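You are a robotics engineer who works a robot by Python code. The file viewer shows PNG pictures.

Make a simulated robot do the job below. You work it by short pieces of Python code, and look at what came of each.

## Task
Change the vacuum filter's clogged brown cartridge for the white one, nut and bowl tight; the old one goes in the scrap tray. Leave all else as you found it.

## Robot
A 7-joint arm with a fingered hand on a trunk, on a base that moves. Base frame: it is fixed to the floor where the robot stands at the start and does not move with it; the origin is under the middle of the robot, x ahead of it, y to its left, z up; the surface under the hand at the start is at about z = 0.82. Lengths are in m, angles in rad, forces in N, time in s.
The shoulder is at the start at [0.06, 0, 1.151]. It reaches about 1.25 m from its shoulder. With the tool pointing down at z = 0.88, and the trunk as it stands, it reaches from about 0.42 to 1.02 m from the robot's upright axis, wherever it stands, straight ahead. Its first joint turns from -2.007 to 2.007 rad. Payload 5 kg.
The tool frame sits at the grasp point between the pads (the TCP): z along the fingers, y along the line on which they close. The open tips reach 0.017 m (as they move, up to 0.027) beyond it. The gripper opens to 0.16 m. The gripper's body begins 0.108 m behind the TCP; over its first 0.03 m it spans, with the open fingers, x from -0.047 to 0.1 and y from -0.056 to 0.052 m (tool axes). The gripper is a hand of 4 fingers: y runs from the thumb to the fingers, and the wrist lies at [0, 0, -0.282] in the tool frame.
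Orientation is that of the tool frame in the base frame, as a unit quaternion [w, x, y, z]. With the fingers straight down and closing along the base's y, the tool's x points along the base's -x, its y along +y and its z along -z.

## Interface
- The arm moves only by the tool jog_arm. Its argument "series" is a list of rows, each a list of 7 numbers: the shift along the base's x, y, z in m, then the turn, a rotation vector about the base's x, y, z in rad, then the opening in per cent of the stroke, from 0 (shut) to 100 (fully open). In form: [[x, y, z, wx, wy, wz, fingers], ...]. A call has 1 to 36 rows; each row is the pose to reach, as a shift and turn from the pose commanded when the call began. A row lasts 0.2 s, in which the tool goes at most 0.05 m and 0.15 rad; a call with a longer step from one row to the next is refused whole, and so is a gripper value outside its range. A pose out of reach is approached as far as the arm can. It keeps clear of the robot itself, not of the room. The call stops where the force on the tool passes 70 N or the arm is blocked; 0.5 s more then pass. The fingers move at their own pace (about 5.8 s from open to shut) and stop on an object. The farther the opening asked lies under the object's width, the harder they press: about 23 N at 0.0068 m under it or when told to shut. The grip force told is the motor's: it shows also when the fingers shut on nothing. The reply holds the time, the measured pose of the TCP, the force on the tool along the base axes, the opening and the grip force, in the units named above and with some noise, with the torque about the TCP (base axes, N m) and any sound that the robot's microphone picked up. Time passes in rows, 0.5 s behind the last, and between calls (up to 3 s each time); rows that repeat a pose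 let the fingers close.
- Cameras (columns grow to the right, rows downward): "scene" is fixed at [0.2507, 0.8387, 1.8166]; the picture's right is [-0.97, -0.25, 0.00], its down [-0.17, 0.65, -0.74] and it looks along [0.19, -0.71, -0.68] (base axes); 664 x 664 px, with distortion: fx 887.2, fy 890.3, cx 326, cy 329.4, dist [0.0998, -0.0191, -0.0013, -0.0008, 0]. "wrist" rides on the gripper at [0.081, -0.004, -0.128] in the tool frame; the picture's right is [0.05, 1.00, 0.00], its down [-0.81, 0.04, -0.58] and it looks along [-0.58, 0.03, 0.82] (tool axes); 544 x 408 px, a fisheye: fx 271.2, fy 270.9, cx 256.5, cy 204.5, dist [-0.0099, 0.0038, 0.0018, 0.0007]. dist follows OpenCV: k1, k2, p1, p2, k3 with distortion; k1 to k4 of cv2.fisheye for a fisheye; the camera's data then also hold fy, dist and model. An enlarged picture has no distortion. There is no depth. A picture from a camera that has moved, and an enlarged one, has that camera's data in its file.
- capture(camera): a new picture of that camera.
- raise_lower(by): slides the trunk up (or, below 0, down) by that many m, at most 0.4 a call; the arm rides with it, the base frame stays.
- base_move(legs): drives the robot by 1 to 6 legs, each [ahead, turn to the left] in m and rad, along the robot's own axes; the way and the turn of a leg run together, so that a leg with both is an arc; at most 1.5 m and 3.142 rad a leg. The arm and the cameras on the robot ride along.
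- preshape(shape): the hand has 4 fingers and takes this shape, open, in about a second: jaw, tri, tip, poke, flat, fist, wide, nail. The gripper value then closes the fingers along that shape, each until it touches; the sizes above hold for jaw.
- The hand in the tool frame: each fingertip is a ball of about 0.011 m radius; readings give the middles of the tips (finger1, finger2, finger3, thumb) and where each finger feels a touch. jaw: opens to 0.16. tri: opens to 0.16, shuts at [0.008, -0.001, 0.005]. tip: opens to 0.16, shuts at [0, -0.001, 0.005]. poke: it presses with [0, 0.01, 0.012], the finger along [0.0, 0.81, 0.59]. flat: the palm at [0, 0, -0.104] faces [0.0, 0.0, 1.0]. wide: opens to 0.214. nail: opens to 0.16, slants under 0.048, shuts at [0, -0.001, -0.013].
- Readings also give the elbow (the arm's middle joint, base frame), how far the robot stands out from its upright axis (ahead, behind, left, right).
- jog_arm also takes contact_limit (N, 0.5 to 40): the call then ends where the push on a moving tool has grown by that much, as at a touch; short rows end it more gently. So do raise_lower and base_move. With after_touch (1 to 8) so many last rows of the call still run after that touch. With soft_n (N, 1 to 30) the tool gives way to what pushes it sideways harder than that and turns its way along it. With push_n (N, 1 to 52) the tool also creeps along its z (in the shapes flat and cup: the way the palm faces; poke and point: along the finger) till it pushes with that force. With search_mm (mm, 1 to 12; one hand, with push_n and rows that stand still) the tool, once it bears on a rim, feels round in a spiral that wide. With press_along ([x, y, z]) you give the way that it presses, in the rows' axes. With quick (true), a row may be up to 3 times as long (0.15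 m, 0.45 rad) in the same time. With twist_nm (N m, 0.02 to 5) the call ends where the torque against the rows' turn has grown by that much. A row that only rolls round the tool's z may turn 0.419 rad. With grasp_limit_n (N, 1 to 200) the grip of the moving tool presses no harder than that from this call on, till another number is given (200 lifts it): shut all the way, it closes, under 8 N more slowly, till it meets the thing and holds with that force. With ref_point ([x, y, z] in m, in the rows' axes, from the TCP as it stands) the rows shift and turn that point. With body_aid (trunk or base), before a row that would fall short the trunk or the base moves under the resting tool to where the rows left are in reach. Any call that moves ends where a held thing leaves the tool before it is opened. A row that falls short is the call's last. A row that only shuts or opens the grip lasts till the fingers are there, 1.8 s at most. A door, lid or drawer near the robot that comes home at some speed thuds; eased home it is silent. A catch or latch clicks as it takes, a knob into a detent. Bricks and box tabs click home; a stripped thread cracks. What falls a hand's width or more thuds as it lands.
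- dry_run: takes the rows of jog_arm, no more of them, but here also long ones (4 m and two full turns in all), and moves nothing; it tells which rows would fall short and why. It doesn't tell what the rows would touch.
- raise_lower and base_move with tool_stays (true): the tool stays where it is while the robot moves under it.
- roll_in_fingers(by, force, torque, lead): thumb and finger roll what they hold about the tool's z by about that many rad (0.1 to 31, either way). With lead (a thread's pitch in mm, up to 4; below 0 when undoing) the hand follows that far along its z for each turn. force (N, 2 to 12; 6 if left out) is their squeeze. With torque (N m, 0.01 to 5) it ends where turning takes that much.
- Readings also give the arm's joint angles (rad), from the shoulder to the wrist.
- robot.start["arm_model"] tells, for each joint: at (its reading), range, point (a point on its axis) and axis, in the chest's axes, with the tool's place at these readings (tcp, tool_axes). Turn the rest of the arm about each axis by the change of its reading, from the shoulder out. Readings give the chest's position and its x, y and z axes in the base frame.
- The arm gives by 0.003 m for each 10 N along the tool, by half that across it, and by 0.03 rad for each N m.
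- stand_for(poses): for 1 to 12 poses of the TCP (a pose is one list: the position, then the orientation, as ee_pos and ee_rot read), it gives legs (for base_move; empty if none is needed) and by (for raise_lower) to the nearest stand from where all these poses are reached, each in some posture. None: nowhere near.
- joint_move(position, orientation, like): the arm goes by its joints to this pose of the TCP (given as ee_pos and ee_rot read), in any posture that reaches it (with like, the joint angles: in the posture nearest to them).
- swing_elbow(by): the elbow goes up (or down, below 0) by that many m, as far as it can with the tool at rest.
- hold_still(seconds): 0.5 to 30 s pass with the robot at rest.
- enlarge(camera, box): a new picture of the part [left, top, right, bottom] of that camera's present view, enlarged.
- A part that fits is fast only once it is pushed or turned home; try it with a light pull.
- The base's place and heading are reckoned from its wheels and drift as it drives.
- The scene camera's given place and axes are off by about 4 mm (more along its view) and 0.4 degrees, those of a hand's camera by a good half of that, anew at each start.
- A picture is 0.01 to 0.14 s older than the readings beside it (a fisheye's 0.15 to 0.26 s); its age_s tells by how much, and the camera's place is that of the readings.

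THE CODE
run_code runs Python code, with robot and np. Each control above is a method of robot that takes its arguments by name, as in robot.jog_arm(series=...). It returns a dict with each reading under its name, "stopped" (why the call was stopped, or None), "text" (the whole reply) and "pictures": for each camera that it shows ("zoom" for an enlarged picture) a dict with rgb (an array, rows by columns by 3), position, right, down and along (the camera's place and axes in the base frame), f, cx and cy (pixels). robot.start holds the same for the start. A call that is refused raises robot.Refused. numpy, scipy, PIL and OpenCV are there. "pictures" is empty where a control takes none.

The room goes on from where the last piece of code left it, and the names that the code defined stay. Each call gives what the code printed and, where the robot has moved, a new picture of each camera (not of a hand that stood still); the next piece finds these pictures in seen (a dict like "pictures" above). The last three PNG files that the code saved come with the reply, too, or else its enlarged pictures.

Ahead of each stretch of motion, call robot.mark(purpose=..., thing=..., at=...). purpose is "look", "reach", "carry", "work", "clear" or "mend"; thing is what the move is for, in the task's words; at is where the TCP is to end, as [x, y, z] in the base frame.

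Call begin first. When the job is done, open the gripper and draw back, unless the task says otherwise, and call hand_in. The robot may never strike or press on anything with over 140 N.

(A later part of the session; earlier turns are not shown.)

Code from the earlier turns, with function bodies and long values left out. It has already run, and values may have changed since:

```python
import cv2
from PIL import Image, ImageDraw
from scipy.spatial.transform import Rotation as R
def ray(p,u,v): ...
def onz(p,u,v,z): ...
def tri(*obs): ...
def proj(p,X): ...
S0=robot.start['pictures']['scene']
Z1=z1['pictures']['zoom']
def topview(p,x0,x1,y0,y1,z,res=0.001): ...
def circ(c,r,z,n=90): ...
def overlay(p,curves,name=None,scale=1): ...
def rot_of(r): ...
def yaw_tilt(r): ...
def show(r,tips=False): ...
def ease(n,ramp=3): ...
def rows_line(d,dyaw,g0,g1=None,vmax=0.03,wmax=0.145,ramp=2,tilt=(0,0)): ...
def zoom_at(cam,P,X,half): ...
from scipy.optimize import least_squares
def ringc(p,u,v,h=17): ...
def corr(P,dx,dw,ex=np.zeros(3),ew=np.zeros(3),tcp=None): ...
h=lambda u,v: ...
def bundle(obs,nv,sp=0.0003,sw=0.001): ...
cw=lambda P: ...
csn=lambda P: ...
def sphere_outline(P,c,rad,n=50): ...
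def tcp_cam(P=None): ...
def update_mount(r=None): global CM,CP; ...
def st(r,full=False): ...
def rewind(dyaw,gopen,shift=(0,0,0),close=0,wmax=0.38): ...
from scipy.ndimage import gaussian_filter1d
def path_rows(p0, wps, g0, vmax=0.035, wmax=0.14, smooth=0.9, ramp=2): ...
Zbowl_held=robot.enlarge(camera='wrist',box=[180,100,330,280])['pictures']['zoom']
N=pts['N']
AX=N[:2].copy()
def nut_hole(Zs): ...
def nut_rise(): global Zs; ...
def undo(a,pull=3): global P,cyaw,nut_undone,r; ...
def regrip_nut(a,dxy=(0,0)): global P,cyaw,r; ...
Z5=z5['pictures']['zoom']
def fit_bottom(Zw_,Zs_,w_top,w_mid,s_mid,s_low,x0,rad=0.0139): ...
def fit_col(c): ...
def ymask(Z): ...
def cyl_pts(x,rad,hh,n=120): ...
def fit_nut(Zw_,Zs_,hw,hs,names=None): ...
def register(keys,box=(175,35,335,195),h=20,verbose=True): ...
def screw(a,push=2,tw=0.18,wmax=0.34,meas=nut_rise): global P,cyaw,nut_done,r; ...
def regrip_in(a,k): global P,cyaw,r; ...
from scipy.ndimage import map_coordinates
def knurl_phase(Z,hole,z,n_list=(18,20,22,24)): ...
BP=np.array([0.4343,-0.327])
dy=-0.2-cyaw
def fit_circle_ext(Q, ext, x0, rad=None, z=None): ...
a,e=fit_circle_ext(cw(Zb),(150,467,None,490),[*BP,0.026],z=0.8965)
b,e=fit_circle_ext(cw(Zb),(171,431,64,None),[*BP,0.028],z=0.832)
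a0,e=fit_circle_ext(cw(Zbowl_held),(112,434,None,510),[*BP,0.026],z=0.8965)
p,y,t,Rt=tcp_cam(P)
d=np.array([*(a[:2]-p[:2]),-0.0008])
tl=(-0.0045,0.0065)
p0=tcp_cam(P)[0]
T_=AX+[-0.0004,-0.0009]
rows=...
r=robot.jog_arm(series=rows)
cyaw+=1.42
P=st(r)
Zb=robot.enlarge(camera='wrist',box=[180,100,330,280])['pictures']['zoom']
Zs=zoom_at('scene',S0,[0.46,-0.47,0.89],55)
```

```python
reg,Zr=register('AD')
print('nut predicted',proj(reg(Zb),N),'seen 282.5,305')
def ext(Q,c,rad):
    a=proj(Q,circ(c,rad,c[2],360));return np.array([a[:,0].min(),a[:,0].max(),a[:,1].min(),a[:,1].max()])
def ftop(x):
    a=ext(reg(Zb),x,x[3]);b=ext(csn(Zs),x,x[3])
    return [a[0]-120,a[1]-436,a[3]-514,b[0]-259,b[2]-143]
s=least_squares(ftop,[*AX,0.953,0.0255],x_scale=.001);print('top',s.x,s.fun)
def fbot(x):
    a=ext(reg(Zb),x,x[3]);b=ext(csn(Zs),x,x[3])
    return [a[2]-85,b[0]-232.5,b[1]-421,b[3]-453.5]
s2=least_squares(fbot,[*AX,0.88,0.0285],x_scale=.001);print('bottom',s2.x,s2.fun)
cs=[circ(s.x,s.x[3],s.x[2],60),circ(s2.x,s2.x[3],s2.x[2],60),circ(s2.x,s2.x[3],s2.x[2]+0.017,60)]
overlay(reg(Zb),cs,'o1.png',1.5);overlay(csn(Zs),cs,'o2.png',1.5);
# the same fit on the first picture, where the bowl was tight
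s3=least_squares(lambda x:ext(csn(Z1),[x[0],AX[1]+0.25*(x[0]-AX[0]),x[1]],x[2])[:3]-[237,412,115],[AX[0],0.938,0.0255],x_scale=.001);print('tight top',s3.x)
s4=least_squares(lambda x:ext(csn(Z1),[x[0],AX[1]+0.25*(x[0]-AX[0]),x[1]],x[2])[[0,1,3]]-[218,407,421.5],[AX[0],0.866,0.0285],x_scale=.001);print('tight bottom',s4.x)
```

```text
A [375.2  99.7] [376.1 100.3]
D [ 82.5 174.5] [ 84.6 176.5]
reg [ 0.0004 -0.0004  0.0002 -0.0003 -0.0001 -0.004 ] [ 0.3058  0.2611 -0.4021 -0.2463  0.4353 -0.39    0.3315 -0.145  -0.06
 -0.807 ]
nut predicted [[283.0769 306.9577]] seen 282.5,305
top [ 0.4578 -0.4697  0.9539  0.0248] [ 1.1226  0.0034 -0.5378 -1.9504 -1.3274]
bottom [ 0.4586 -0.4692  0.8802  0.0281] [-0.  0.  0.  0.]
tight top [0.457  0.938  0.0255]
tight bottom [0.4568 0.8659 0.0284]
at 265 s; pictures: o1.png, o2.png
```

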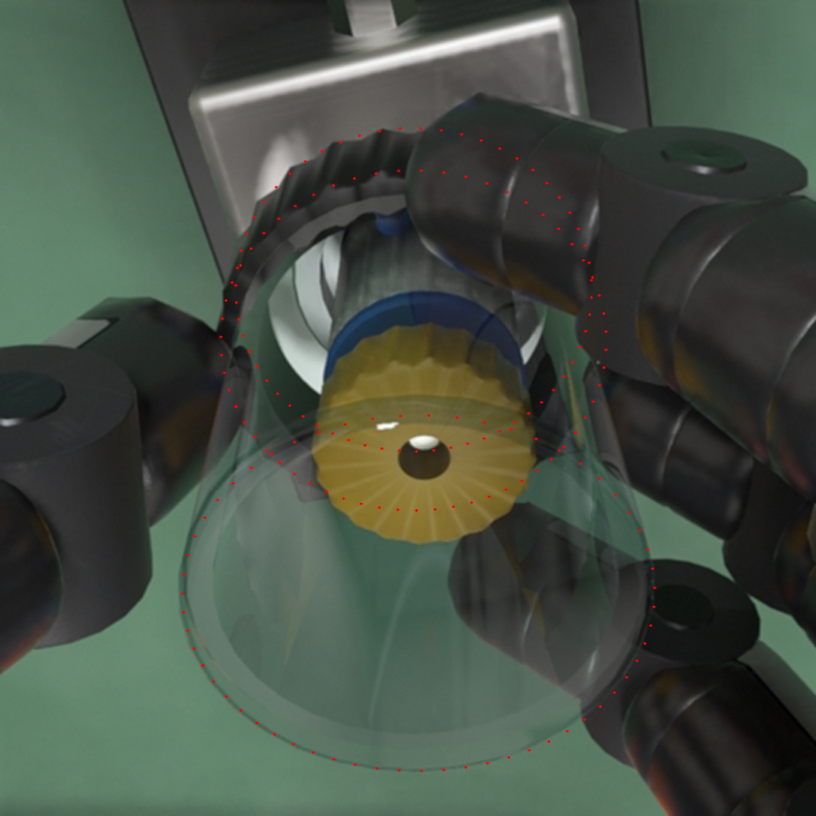

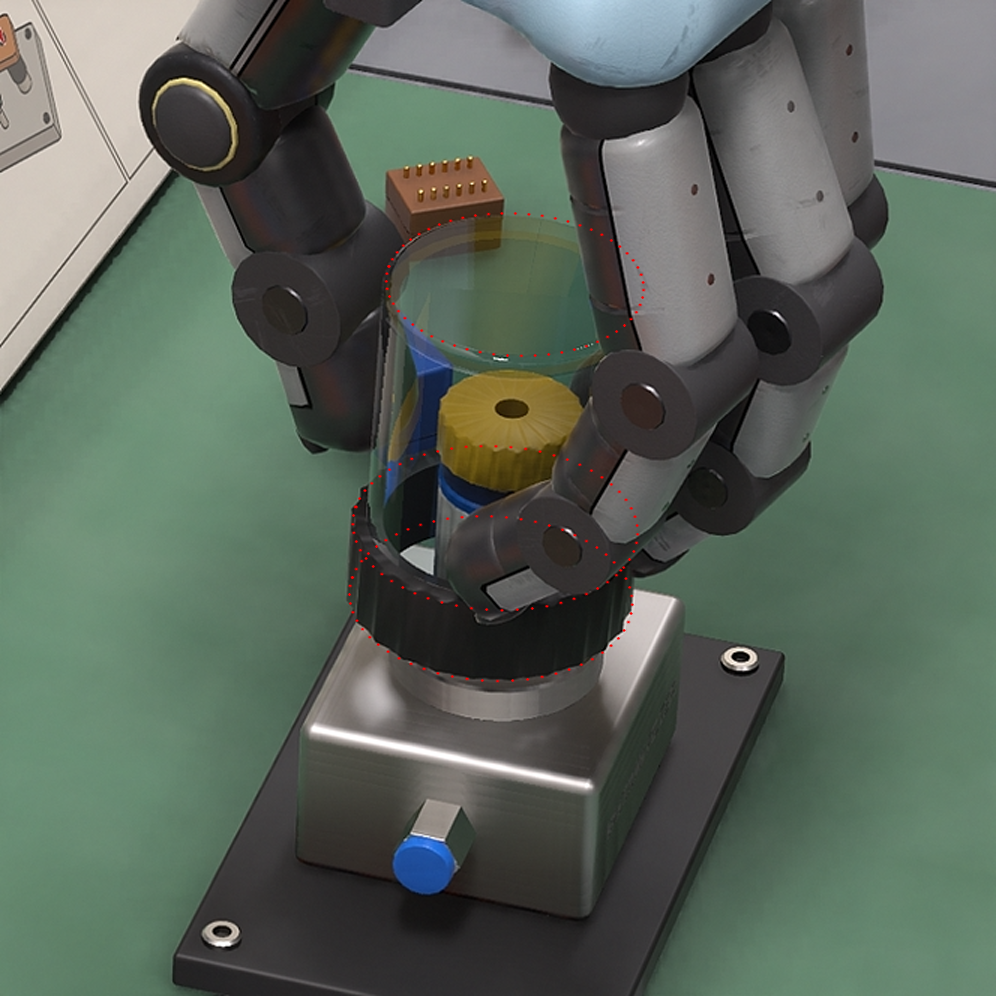

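```python
rows=[[-0.0008,-0.0001,-0.001,0,0.003,0,0],[-0.0015,-0.0002,-0.0025,0,0.006,0,0]]+[[-0.0015,-0.0002,-0.0025-0.0015*(i+1),0,0.006,0,0] for i in range(8)]
r=robot.jog_arm(series=rows,contact_limit=4);P=st(r)
def bowl_rise():
    global Zs
    Zs=zoom_at('scene',S0,[0.46,-0.47,0.89],55);g=Zs['rgb'].astype(float).mean(2)
    Q=csn(Zs);th=np.linspace(1.75-0.9,1.75+0.9,120);best=[]
    zs=np.arange(0.862,0.880,0.0001);prof=[]
    for z in zs:
        uv=proj(Q,np.stack([AX[0]+0.028*np.cos(th),AX[1]+0.028*np.sin(th),np.full(120,z)],1));prof.append(np.log(map_coordinates(g,[uv[:,1],uv[:,0]],order=1)+5).mean())
    d=gaussian_filter1d(np.array(prof),3,order=1);return (zs[np.argmin(d)]-0.8659)*1000
print('bowl rise',bowl_rise())
Zb=robot.enlarge(camera='wrist',box=[180,100,330,280])['pictures']['zoom']
```

```text
t 267.4 pos [0.4567, -0.4706, 0.9077] yaw 1.213 tilt [-0.0013  0.0089] F [-0.1, -0.5, 0.3] T [0.07, 0.04, -0.01] gap 0.032 gf 20.0 q [1.527, 0.803, 0.883, 1.932, -0.855, 0.841, -2.953] stopped stopped in row 9: the force on the tool changed by as much as was asked; the commanded pose now lies on the row's line, as far along as the tool got
   by camera place: pos [ 0.457  -0.4725  0.9078] yaw 1.2136 tilt [-0.0017  0.0073]
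    shape: jaw
    fingertips: [[0.0306, 0.0087, 0.0062], [0.0001, 0.0334, 0.0061], [-0.0302, 0.0182, 0.0056], [0.0006, -0.0336, 0.0044]]
    touch: [[0.0219, 0.0065, 0.0061], [-0.0008, 0.0264, 0.0061], [-0.0241, 0.0129, 0.0062], [-0.0007, -0.0251, 0.0042]]
    joints allow a turn about the tool's z of: [6.283, -0.175]
    stopped in row 9: the force on the tool changed by as much as was asked; the commanded pose now lies on the row's line, as far along as the tool got
bowl rise 5.899999999998906
at 267 s; pictures: scene, wrist, 259_zoom.png, 260_zoom.png
```

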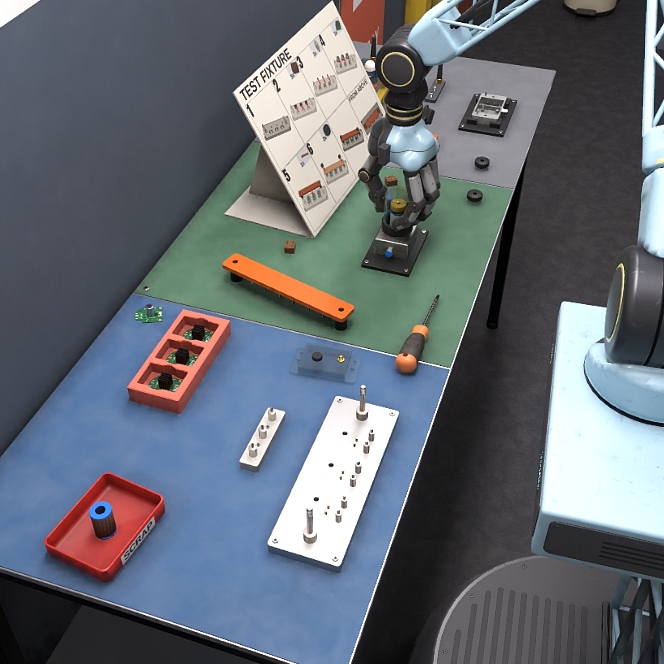

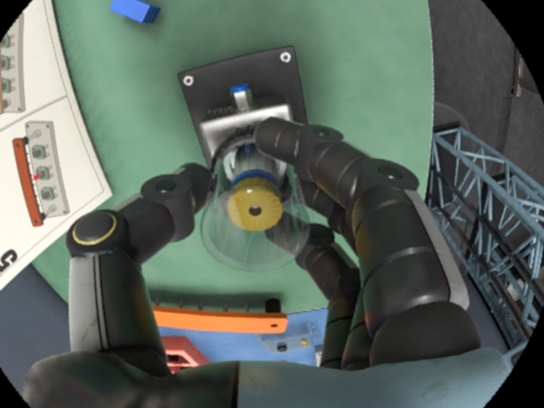

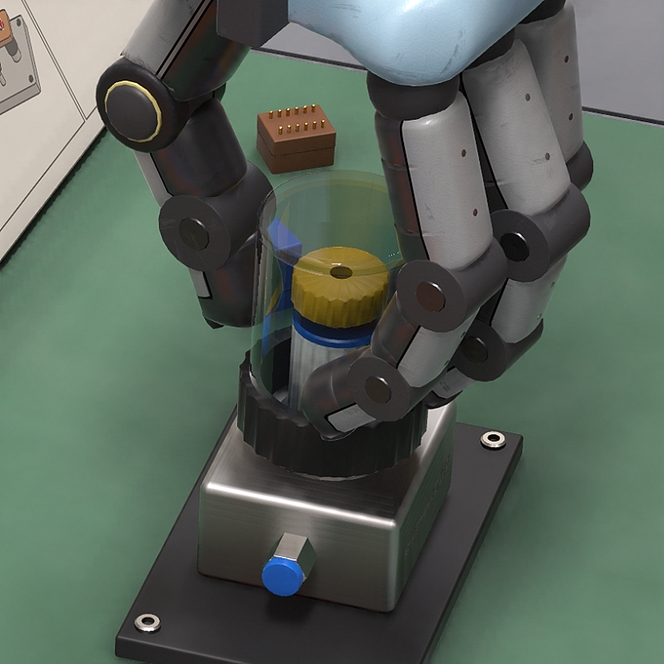

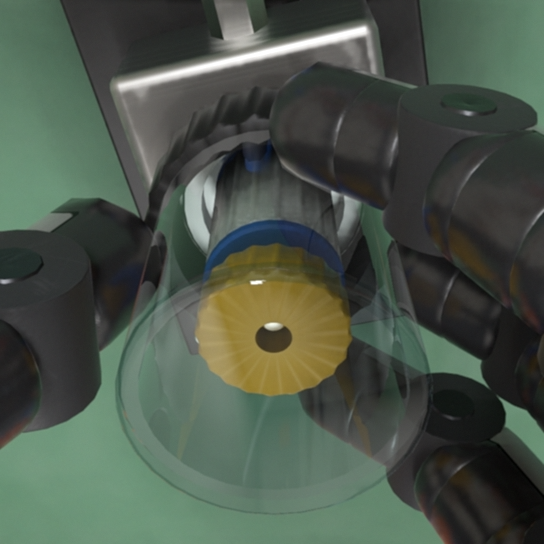

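```python
robot.mark(purpose='work',thing='filter bowl',at=[*AX,0.902])
rp=np.array([-0.0001,0.0017,0.]);A=2.6;rows=[]
for q in rows_line([0,0,0],-A,0,0,wmax=0.145):
    a=q[5];w=np.clip((-a-0.8)/(A-0.8),0,1)
    rows.append([0,0,0,*map(float,(R.from_rotvec([0,0,a])*R.from_rotvec([0,-0.006*w,0])).as_rotvec()),0])
r=robot.jog_arm(series=rows,push_n=3,press_along=[0,0,-1],twist_nm=0.3,ref_point=rp.tolist());P=st(r)
print('bowl rise',bowl_rise())
Zb=robot.enlarge(camera='wrist',box=[180,100,330,280])['pictures']['zoom']
```

```text
t 271.9 pos [0.4553, -0.4667, 0.9076] yaw -1.387 tilt [0.0041 0.0018] F [0.7, 1.2, 2.7] T [0.07, -0.12, 0.08] gap 0.0324 gf 22.5 q [1.066, 0.604, 0.25, 1.944, -0.243, 0.623, -0.846] stopped None
   by camera place: pos [ 0.455  -0.4669  0.9066] yaw -1.3859 tilt [0.0014 0.0013]
    shape: jaw
    fingertips: [[0.0306, 0.0087, 0.0062], [0.0001, 0.0334, 0.0061], [-0.0302, 0.0182, 0.0056], [0.0006, -0.0336, 0.0044]]
    touch: [[0.022, 0.0062, 0.0058], [-0.0007, 0.0253, 0.006], [-0.0246, 0.0126, 0.0061], [0.0001, -0.0242, 0.0048]]
    joints allow a turn about the tool's z of: [4.887, -2.793]
bowl rise 5.299999999998972
at 272 s; pictures: scene, wrist, 264_zoom.png, 265_zoom.png
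```

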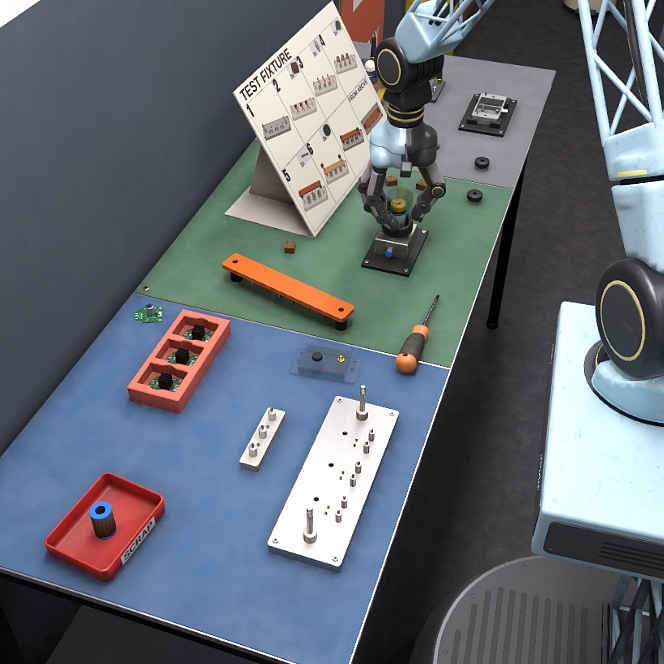

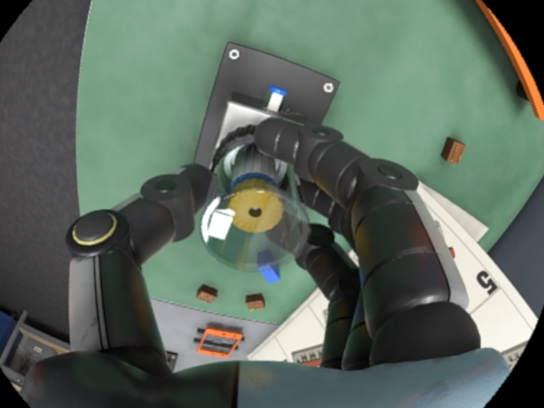

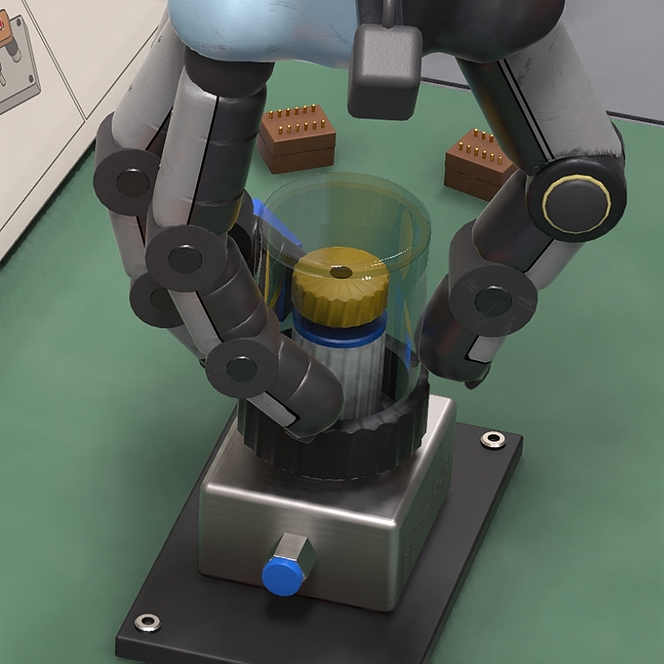

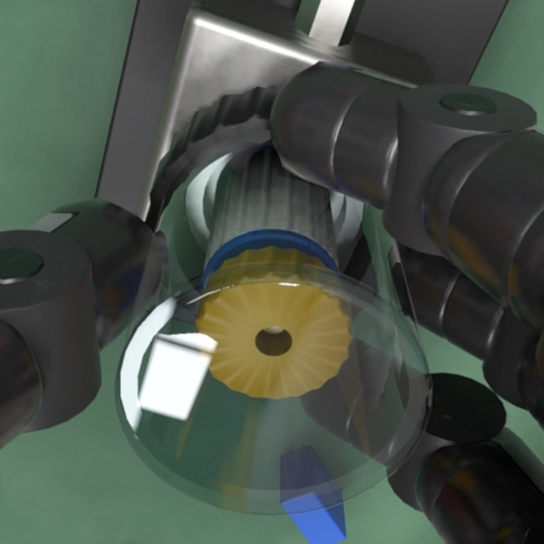

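```python
cyaw=-1.386;bowl_done=2.6
rp=np.array([0.0012,-0.0016,0.])
try:
    r=robot.jog_arm(series=rows_line([0,0,0],-4.1,0,0,wmax=0.3),push_n=3,press_along=[0,0,-1],twist_nm=0.3,ref_point=rp.tolist())
except robot.Refused as e:
    print('refused',e)
    r=robot.jog_arm(series=rows_line([0,0,0],-4.1,0,0,wmax=0.148),push_n=3,press_along=[0,0,-1],twist_nm=0.3,ref_point=rp.tolist())
P=st(r);k=bowl_rise();print('bowl rise',k)
def regrip_bowl(a,k,dxy=(0,0)):
    global r,cyaw,P
    p=tcp_cam(P)[0];zc=0.5*(p[2]+r['ee_pos'][2])-r['ft_force'][2]*0.0003
    dz=float(np.clip(0.9015+k*0.001-zc,-0.002,0.003));print('dz',dz,dxy)
    r=robot.jog_arm(series=rewind(a,42,(*dxy,dz)));cyaw+=a;P=st(r)
if not r['stopped'] and k<4.5:
    cyaw-=4.1;bowl_done+=4.1
    rp2=R.from_rotvec([0,0,-4.1]).apply(rp)[:2]
    p=0.5*(tcp_cam(P)[0]+r['ee_pos']);print(rp2,AX-p[:2])
    regrip_bowl(6.6,k,0.5*(rp2+AX-p[:2]))
    r=robot.jog_arm(series=rows_line([0,0,0],-6.6,0,0,wmax=0.32),push_n=2,press_along=[0,0,-1],twist_nm=0.3)
    if not r['stopped']:cyaw-=6.6;bowl_done+=6.6
    P=st(r);k=bowl_rise();print('bowl rise',k,bowl_done)
Zb=robot.enlarge(camera='wrist',box=[180,100,330,280])['pictures']['zoom']
```

```text
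t 276.6 pos [0.4564, -0.4709, 0.9048] yaw 0.790 tilt [0.0003 0.0045] F [-0.7, 0.9, 3.2] T [0.0, 0.07, 0.03] gap 0.033 gf 23.3 q [0.271, 0.761, -0.791, 1.934, 0.766, 0.782, 2.417] stopped None
   by camera place: pos [ 0.4567 -0.4703  0.9058] yaw 0.7922 tilt [0.0015 0.0027]
    shape: jaw
    fingertips: [[0.0306, 0.0087, 0.0062], [0.0001, 0.0334, 0.0061], [-0.0302, 0.0182, 0.0056], [0.0006, -0.0336, 0.0044]]
    touch: [[0.022, 0.0056, 0.0057], [-0.0008, 0.0265, 0.0069], [-0.0237, 0.0134, 0.0056], [-0.0004, -0.0237, 0.0044]]
    joints allow a turn about the tool's z of: [0.873, -6.283]
bowl rise 3.9999999999991154
[0.0006 0.0019] [0.0003 0.0011]
dz 0.0011716065377201934 [0.0005 0.0015]
t 285.9 pos [0.4562, -0.4684, 0.9058] yaw 1.108 tilt [-0.0028  0.0006] F [-1.4, 1.1, -0.9] T [0.04, 0.14, -0.02] gap 0.0318 gf 23.3 q [1.496, 0.778, 0.833, 1.941, -0.815, 0.799, -2.876] stopped None
   by camera place: pos [ 0.4568 -0.4683  0.9057] yaw 1.1075 tilt [-0.0036  0.0045]
    shape: jaw
    fingertips: [[0.0292, 0.0139, 0.0062], [-0.0005, 0.0324, 0.006], [-0.0299, 0.0132, 0.0064], [0.0006, -0.0336, 0.0044]]
    touch: [[0.0225, 0.0098, 0.0059], [0.0013, 0.0249, 0.0071], [-0.0235, 0.0095, 0.0071], [-0.001, -0.0252, 0.0036]]
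    joints allow a turn about the tool's z of: [6.283, -0.349]
t 292.9 pos [0.4562, -0.4689, 0.9039] yaw 0.793 tilt [-0.0042  0.0048] F [-2.3, 0.9, 1.0] T [-0.02, 0.1, 0.04] gap 0.0319 gf 19.3 q [0.253, 0.771, -0.81, 1.941, 0.791, 0.782, 2.398] stopped None
   by camera place: pos [ 0.4557 -0.4687  0.9031] yaw 0.7933 tilt [-0.0015  0.0043]
    shape: jaw
    fingertips: [[0.0303, 0.0133, 0.0056], [-0.0005, 0.0324, 0.006], [-0.0299, 0.0132, 0.0064], [0.0002, -0.0351, 0.0036]]
    touch: [[0.0228, 0.0103, 0.0057], [0.001, 0.0253, 0.0061], [-0.0225, 0.0101, 0.0069], [-0.0005, -0.0252, 0.0043]]
    joints allow a turn about the tool's z of: [0.873, -6.283]
bowl rise 2.0999999999993246 13.299999999999999
at 293 s; pictures: scene, wrist, 269_zoom.png, 274_zoom.png, 275_zoom.png
```

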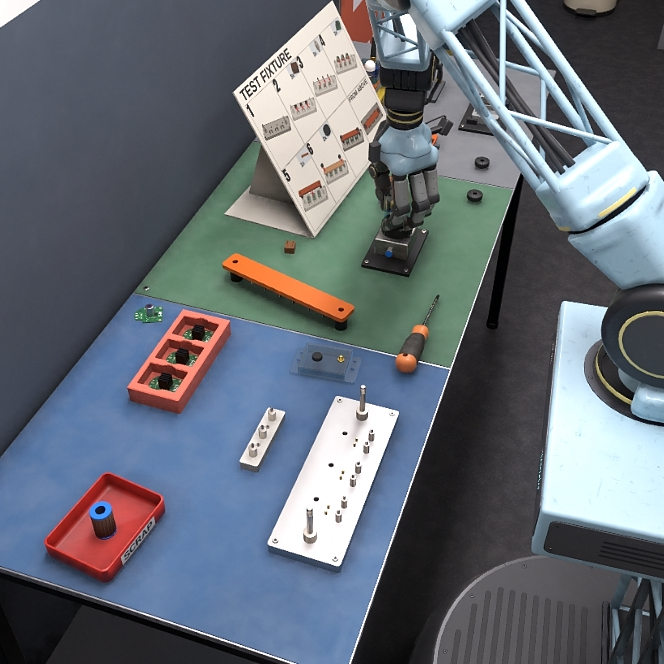

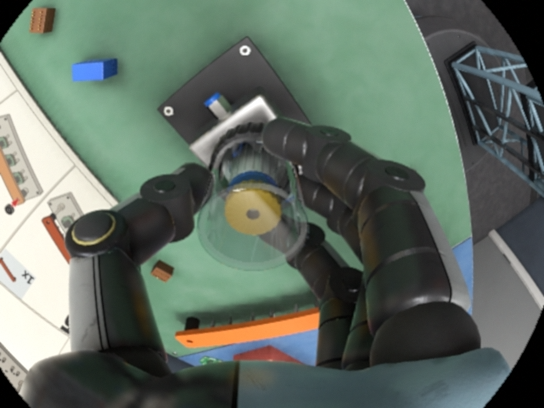

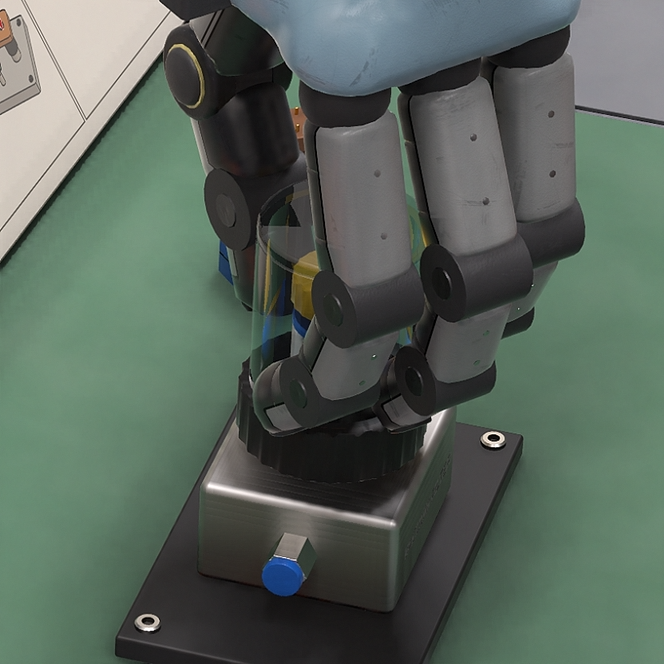

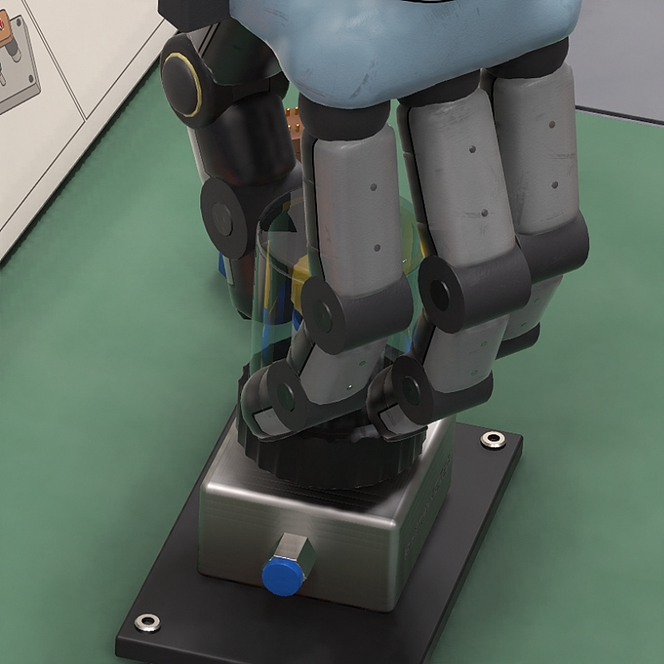

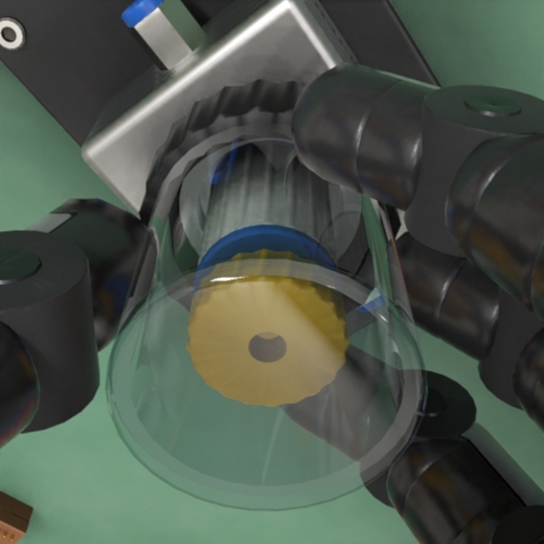

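```python
regrip_bowl(6.7,k,(-0.0002,0.0))
r=robot.jog_arm(series=rows_line([0,0,0],-5.15,0,0,wmax=0.3),push_n=2,press_along=[0,0,-1],twist_nm=0.25)
P=st(r);y=tcp_cam(P)[1];dy=-5.15+(y-(cyaw-5.15)+np.pi)%(2*np.pi)-np.pi;cyaw+=dy;bowl_done-=dy
if not r['stopped']:
    r=robot.jog_arm(series=[[0,0,0,0,0,-0.05*(i+1),0] for i in range(30)],twist_nm=0.25)
    P=st(r);y=tcp_cam(P)[1];dy=(y-cyaw+np.pi)%(2*np.pi)-np.pi;cyaw+=dy;bowl_done-=dy
print('bowl rise',bowl_rise(),bowl_done,cyaw)
Zb=robot.enlarge(camera='wrist',box=[180,100,330,280])['pictures']['zoom']
```

```text
dz 0.00038843926523313144 (-0.0002, 0.0)
t 302.5 pos [0.4559, -0.468, 0.9024] yaw 1.215 tilt [-0.  0.] F [-0.3, 1.2, 0.1] T [0.01, 0.05, -0.03] gap 0.033 gf 16.2 q [1.517, 0.799, 0.864, 1.941, -0.848, 0.815, -2.958] stopped None
   by camera place: pos [ 0.4569 -0.4681  0.9017] yaw 1.2157 tilt [-0.0007  0.0008]
    shape: jaw
    fingertips: [[0.0305, 0.0145, 0.0062], [-0.0005, 0.0324, 0.006], [-0.0301, 0.0124, 0.0055], [0.0009, -0.0346, 0.0028]]
    touch: [[0.0225, 0.0099, 0.0058], [-0.0006, 0.0253, 0.0053], [-0.0228, 0.0086, 0.0058], [0.0004, -0.0245, 0.0025]]
    joints allow a turn about the tool's z of: [6.283, -0.175]
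t 308.0 pos [0.4562, -0.4665, 0.9004] yaw 2.347 tilt [-0.0011  0.0026] F [-3.5, -1.0, 2.0] T [-0.04, 0.08, 0.13] gap 0.031 gf 23.1 q [0.524, 0.648, -0.436, 1.941, 0.431, 0.646, 1.131] stopped None
   by camera place: pos [ 0.4566 -0.4693  0.8999] yaw 2.3493 tilt [-0.001   0.0008]
    shape: jaw
    fingertips: [[0.0301, 0.0141, 0.0064], [-0.0002, 0.0328, 0.0063], [-0.0299, 0.0121, 0.0072], [0.0, -0.0341, 0.0042]]
    touch: [[0.0228, 0.0095, 0.0066], [-0.0002, 0.0238, 0.006], [-0.023, 0.0079, 0.0066], [0.0007, -0.0255, 0.0046]]
    joints allow a turn about the tool's z of: [2.443, -5.411]
t 310.8 pos [0.4563, -0.4664, 0.9004] yaw 2.024 tilt [-0.0013  0.0055] F [-0.9, -0.1, 0.5] T [0.0, 0.05, 0.2] gap 0.0308 gf 23.3 q [0.459, 0.667, -0.52, 1.941, 0.508, 0.668, 1.393] stopped stopped in row 8: the torque grew by the amount asked; the commanded pose is now the measured one
   by camera place: pos [ 0.4564 -0.4686  0.9006] yaw 2.0259 tilt [-0.0013  0.006 ]
    shape: jaw
    fingertips: [[0.0301, 0.0141, 0.0064], [-0.0002, 0.0328, 0.0063], [-0.0299, 0.0121, 0.0072], [0.0, -0.0341, 0.0042]]
    touch: [[0.0231, 0.009, 0.0059], [0.0003, 0.0238, 0.0064], [-0.0234, 0.0084, 0.0069], [-0.0002, -0.0253, 0.0044]]
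    joints allow a turn about the tool's z of: [2.094, -5.76]
    stopped in row 8: the torque grew by the amount asked; the commanded pose is now the measured one
bowl rise -0.10000000000043308 18.771322540020048 -4.2573225400200485
at 311 s; pictures: scene, wrist, 283_zoom.png, 284_zoom.png
```

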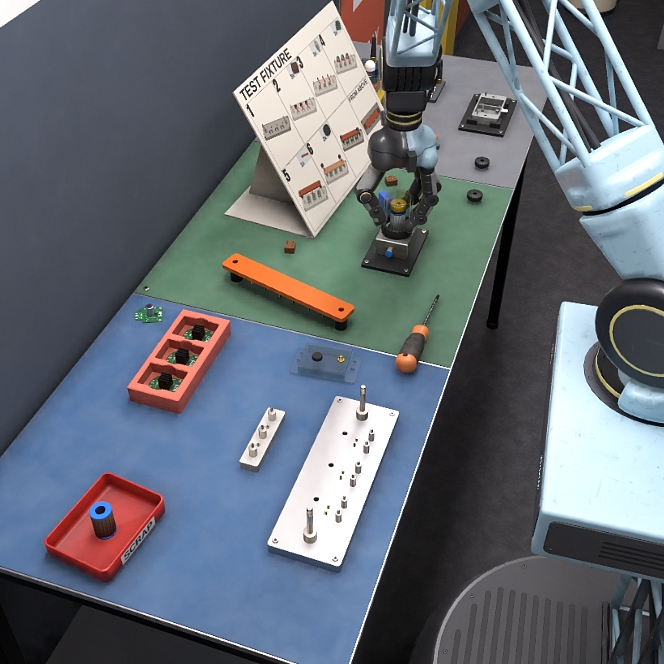

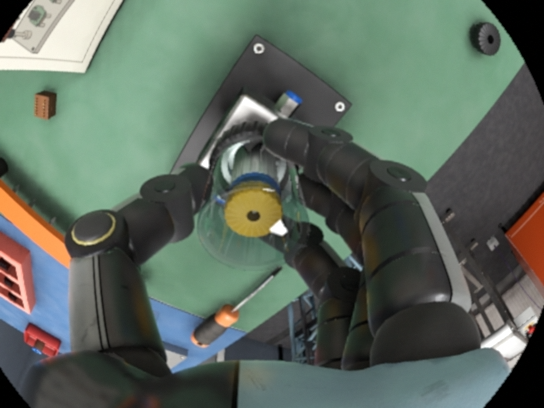

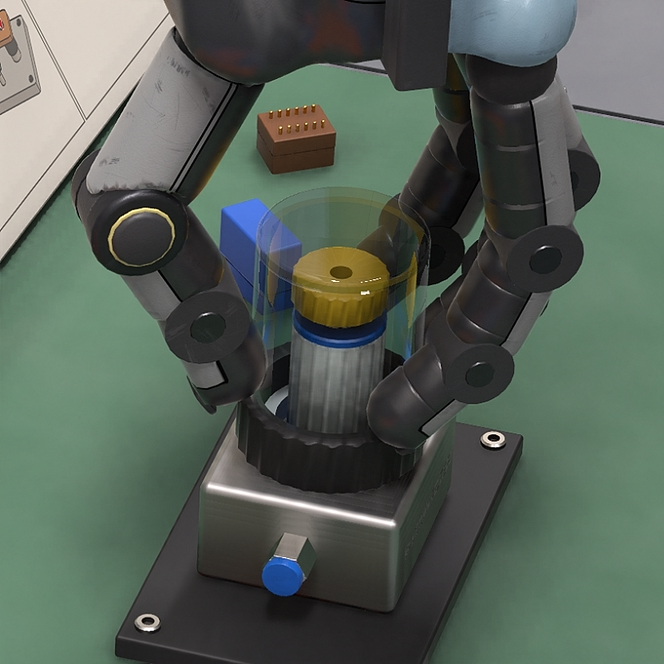

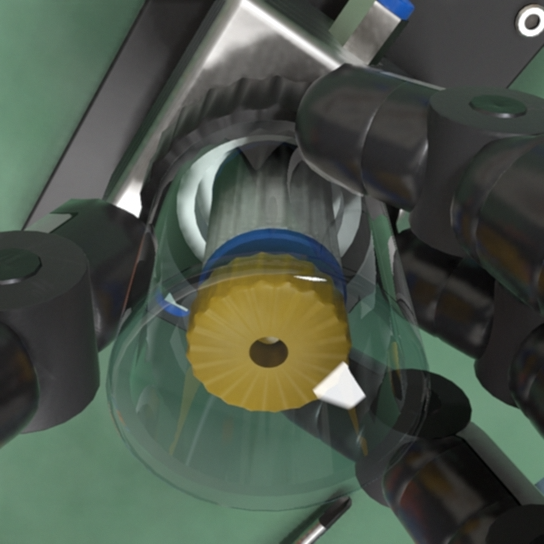

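```python
def ring_sig(Z):
    Q=csn(Z);g=np.log(Z['rgb'].astype(float).mean(2)+5);th=np.linspace(0.75,2.15,281);s=0
    for z in np.linspace(0.869,0.877,12):
        uv=proj(Q,np.stack([AX[0]+0.028*np.cos(th),AX[1]+0.028*np.sin(th),np.full(len(th),z)],1));s=s+map_coordinates(g,[uv[:,1],uv[:,0]],order=1)
    return th,s-gaussian_filter1d(s,25)
def ring_phase(Z):
    th,s=ring_sig(Z);w=np.hanning(len(th));F={n:np.mean(w*s*np.exp(1j*n*(th-1.45))) for n in (20,24,28,30,32)};n=max(F,key=lambda n:abs(F[n]));return n,round(np.angle(F[24])/24,4)
print('first',ring_phase(Z1),'now',ring_phase(Zs))
r=robot.jog_arm(series=[[0,0,0,0,0,-0.02*(i+1),0] for i in range(22)],twist_nm=0.38)
P=st(r);y=tcp_cam(P)[1];dy=(y-cyaw+np.pi)%(2*np.pi)-np.pi;cyaw+=dy;bowl_done-=dy
print('bowl rise',bowl_rise(),bowl_done,dy,'phase',ring_phase(Zs))
Zb=robot.enlarge(camera='wrist',box=[180,100,330,280])['pictures']['zoom']
```

```text
first (20, np.float64(0.0214)) now (20, np.float64(0.0249))
t 313.4 pos [0.4563, -0.4662, 0.9003] yaw 1.899 tilt [0.003  0.0077] F [0.4, 0.5, -0.6] T [-0.04, 0.05, 0.42] gap 0.0308 gf 22.4 q [0.438, 0.677, -0.55, 1.939, 0.539, 0.682, 1.492] stopped stopped in row 9: the torque grew by the amount asked; the commanded pose is now the measured one
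   by camera place: pos [ 0.4545 -0.4686  0.9001] yaw 1.8995 tilt [0.0015 0.0064]
    shape: jaw
    fingertips: [[0.0302, 0.0132, 0.0053], [-0.0002, 0.0328, 0.0063], [-0.0299, 0.0121, 0.0072], [0.0, -0.0341, 0.0042]]
    touch: [[0.0245, 0.0088, 0.0059], [0.0003, 0.0235, 0.0058], [-0.0231, 0.008, 0.0075], [0.0, -0.025, 0.004]]
    joints allow a turn about the tool's z of: [1.92, -5.934]
    stopped in row 9: the torque grew by the amount asked; the commanded pose is now the measured one
bowl rise -0.10000000000043308 18.897691951696714 -0.1263694116766665 phase (20, np.float64(-0.0825))
at 313 s; pictures: scene, wrist, 288_zoom.png, 289_zoom.png
```

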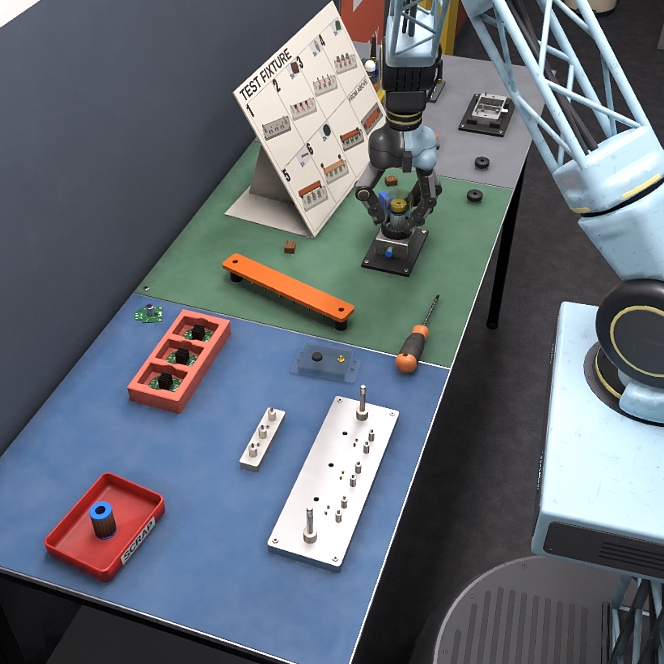

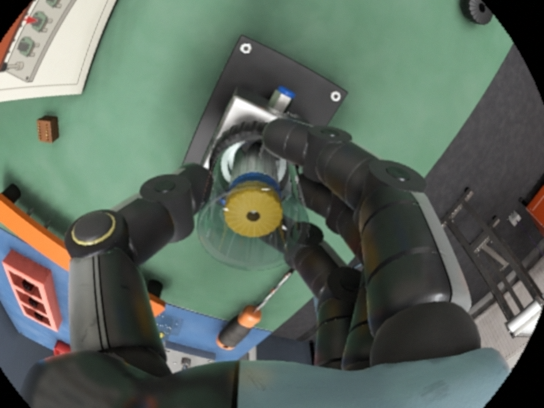

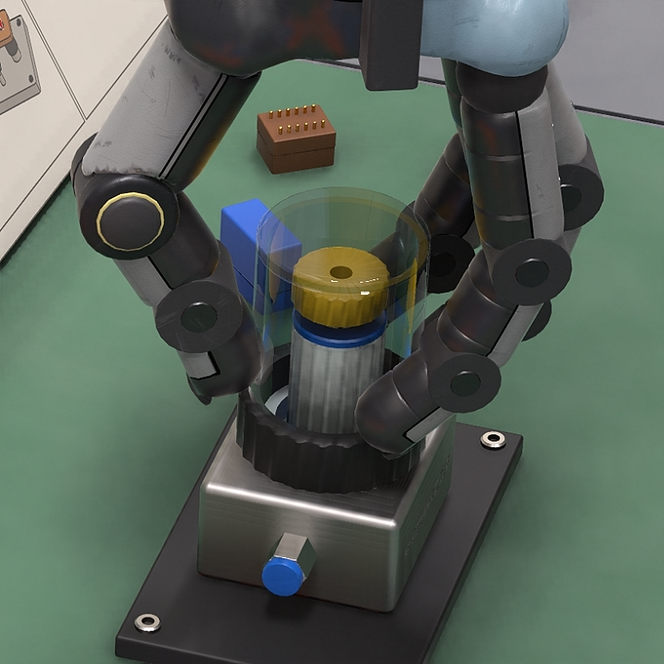

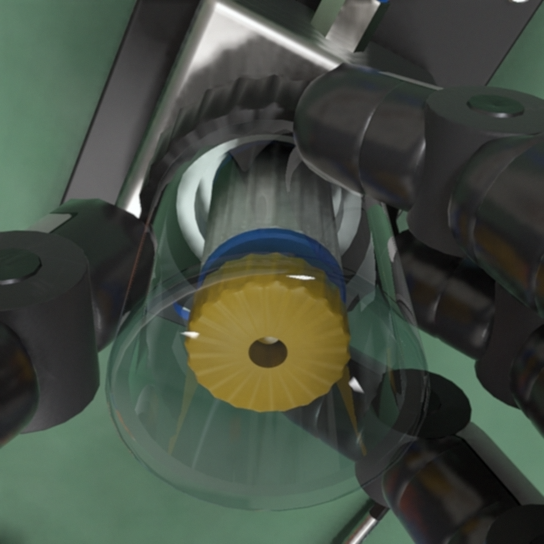

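```python
def ring_phase20(Z):
    th,s=ring_sig(Z);w=np.hanning(len(th));return round(np.angle(np.mean(w*s*np.exp(1j*20*(th-1.45))))/20,4)
ph0=ring_phase20(Zs);print('first',ring_phase20(Z1),'now',ph0)
r=robot.jog_arm(series=[[0,0,0,0,0,-0.015*(i+1),0] for i in range(16)],twist_nm=0.33)
P=st(r);y=tcp_cam(P)[1];dy=(y-cyaw+np.pi)%(2*np.pi)-np.pi;cyaw+=dy;bowl_done-=dy
print('bowl rise',bowl_rise(),bowl_done,dy,'phase',ring_phase20(Zs))
Zb=robot.enlarge(camera='wrist',box=[180,100,330,280])['pictures']['zoom']
```

```text
first 0.032 now -0.0766
t 314.5 pos [0.4563, -0.4662, 0.9003] yaw 1.887 tilt [-0.0013  0.0084] F [-1.0, 0.2, 0.5] T [-0.02, 0.0, 0.52] gap 0.0309 gf 22.9 q [0.433, 0.677, -0.555, 1.939, 0.541, 0.681, 1.504] stopped stopped in row 4: the torque grew by the amount asked; the commanded pose is now the measured one
   by camera place: pos [ 0.4552 -0.4677  0.9004] yaw 1.8862 tilt [-0.0003  0.0083]
    shape: jaw
    fingertips: [[0.0302, 0.0132, 0.0053], [-0.0002, 0.0328, 0.0063], [-0.0299, 0.0121, 0.0072], [0.0, -0.0341, 0.0042]]
    touch: [[0.0241, 0.0091, 0.0059], [-0.0005, 0.0243, 0.0063], [-0.0235, 0.0067, 0.0066], [0.0, -0.0244, 0.0044]]
    joints allow a turn about the tool's z of: [1.92, -5.934]
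    stopped in row 4: the torque grew by the amount asked; the commanded pose is now the measured one
bowl rise -0.10000000000043308 18.911023689434543 -0.013331737737827254 phase -0.0733
at 315 s; pictures: scene, wrist, 293_zoom.png, 294_zoom.png
```

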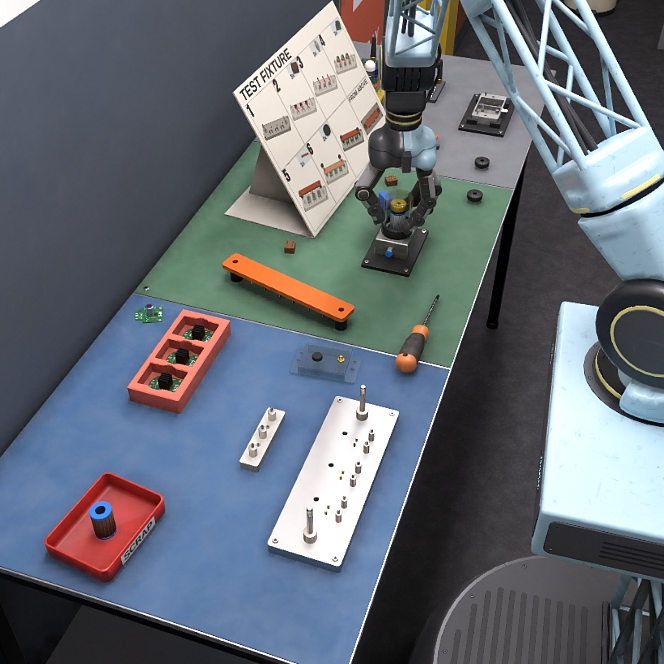

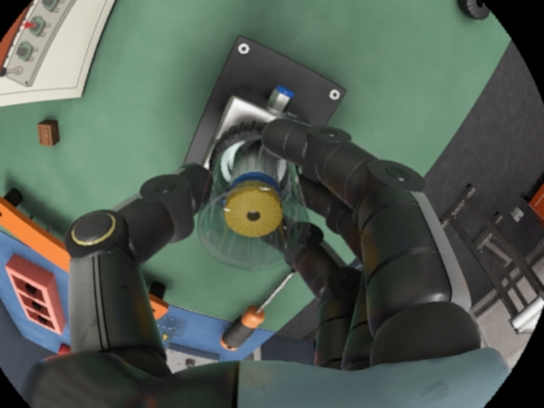

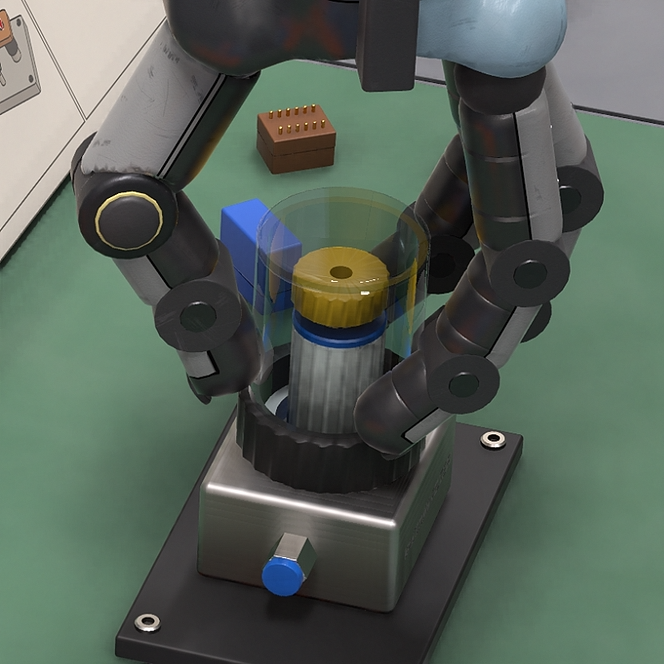

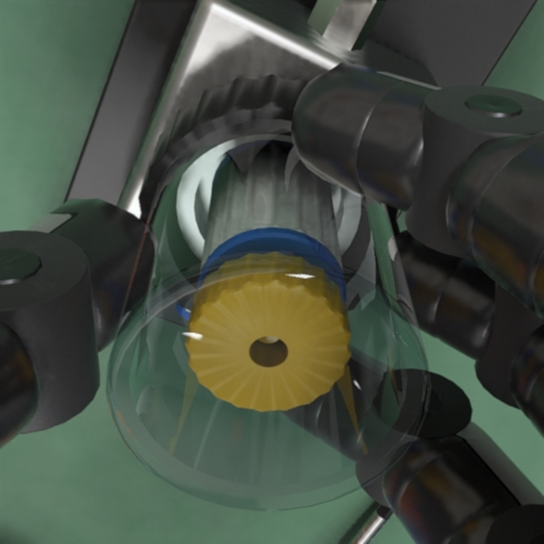

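```python
robot.mark(purpose='clear',thing='filter bowl',at=[0.44,-0.468,1.07])
p0=tcp_cam(P)[0]
rows=[[0,0,0,0,0,0,45]]+path_rows(p0,[(*AX,0.98,0,72,0.016),(0.44,-0.468,1.07,0,92,0.02)],45)
r=robot.jog_arm(series=rows);P=st(r,True)
Zf=robot.enlarge(camera='scene',box=[345,170,455,280])['pictures']['zoom']
Zt=robot.enlarge(camera='scene',box=[30,450,180,600])['pictures']['zoom']
S1=robot.capture(camera='scene')['pictures']['scene']
df=np.abs(cv2.GaussianBlur(S1['rgb'],(0,0),1).astype(int)-cv2.GaussianBlur(S0['rgb'],(0,0),1)).max(2)
Image.fromarray(np.clip(df*4,0,255).astype(np.uint8)).save('diff.png')
Image.fromarray(np.hstack([Z1['rgb'],Zf['rgb']])).save('filter.png')
Image.fromarray(np.hstack([Z5['rgb'],Zt['rgb']])).save('tray.png')
```

```text
t 319.6 pos [0.4418, -0.468, 1.0709] yaw 1.869 tilt [0.0015 0.0088] F [-0.5, 0.4, -0.2] T [0.01, 0.0, -0.01] gap 0.13 gf 0.0 q [0.309, 0.449, -0.726, 1.88, 0.353, 0.953, 1.648] stopped None
   by camera place: pos [ 0.4412 -0.4674  1.0689] yaw 1.8676 tilt [0.0009 0.0071]
    time_s: 319.6
    ee_pos: [0.4418, -0.468, 1.0709]
    ee_rot: [0.002, 0.804, -0.594, -0.004]
    ft_force: [-0.5, 0.4, -0.2]
    ft_torque: [0.01, 0.0, -0.01]
    finger_gap: 0.13
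    grip_force: 0.0
    shape: jaw
    fingertips: [[0.0297, 0.0786, 0.0069], [0.0008, 0.0782, 0.0073], [-0.0298, 0.0782, 0.007], [0.0004, -0.079, 0.0048]]
    joint angles: [0.309, 0.449, -0.726, 1.88, 0.353, 0.953, 1.648]
    elbow: [0.2855, -0.1016, 1.5873]
    joints allow a turn about the tool's z of: [1.92, -5.934]
    trunk travel left (down, up): [-0.507, 0.483]
    robot x, y, heading: [-0.0037, 0.0032, 0.001]
    stands out: [0.539, 0.31, 0.35, 0.571]
    chest position: [-0.0001, -0.0013, 1.1519]
    chest axes: [[1.0, 0.0, 0.0], [0.0, 1.0, 0.0001], [0.0, -0.0001, 1.0]]
at 320 s; pictures: scene, wrist, diff.png, filter.png, tray.png
```

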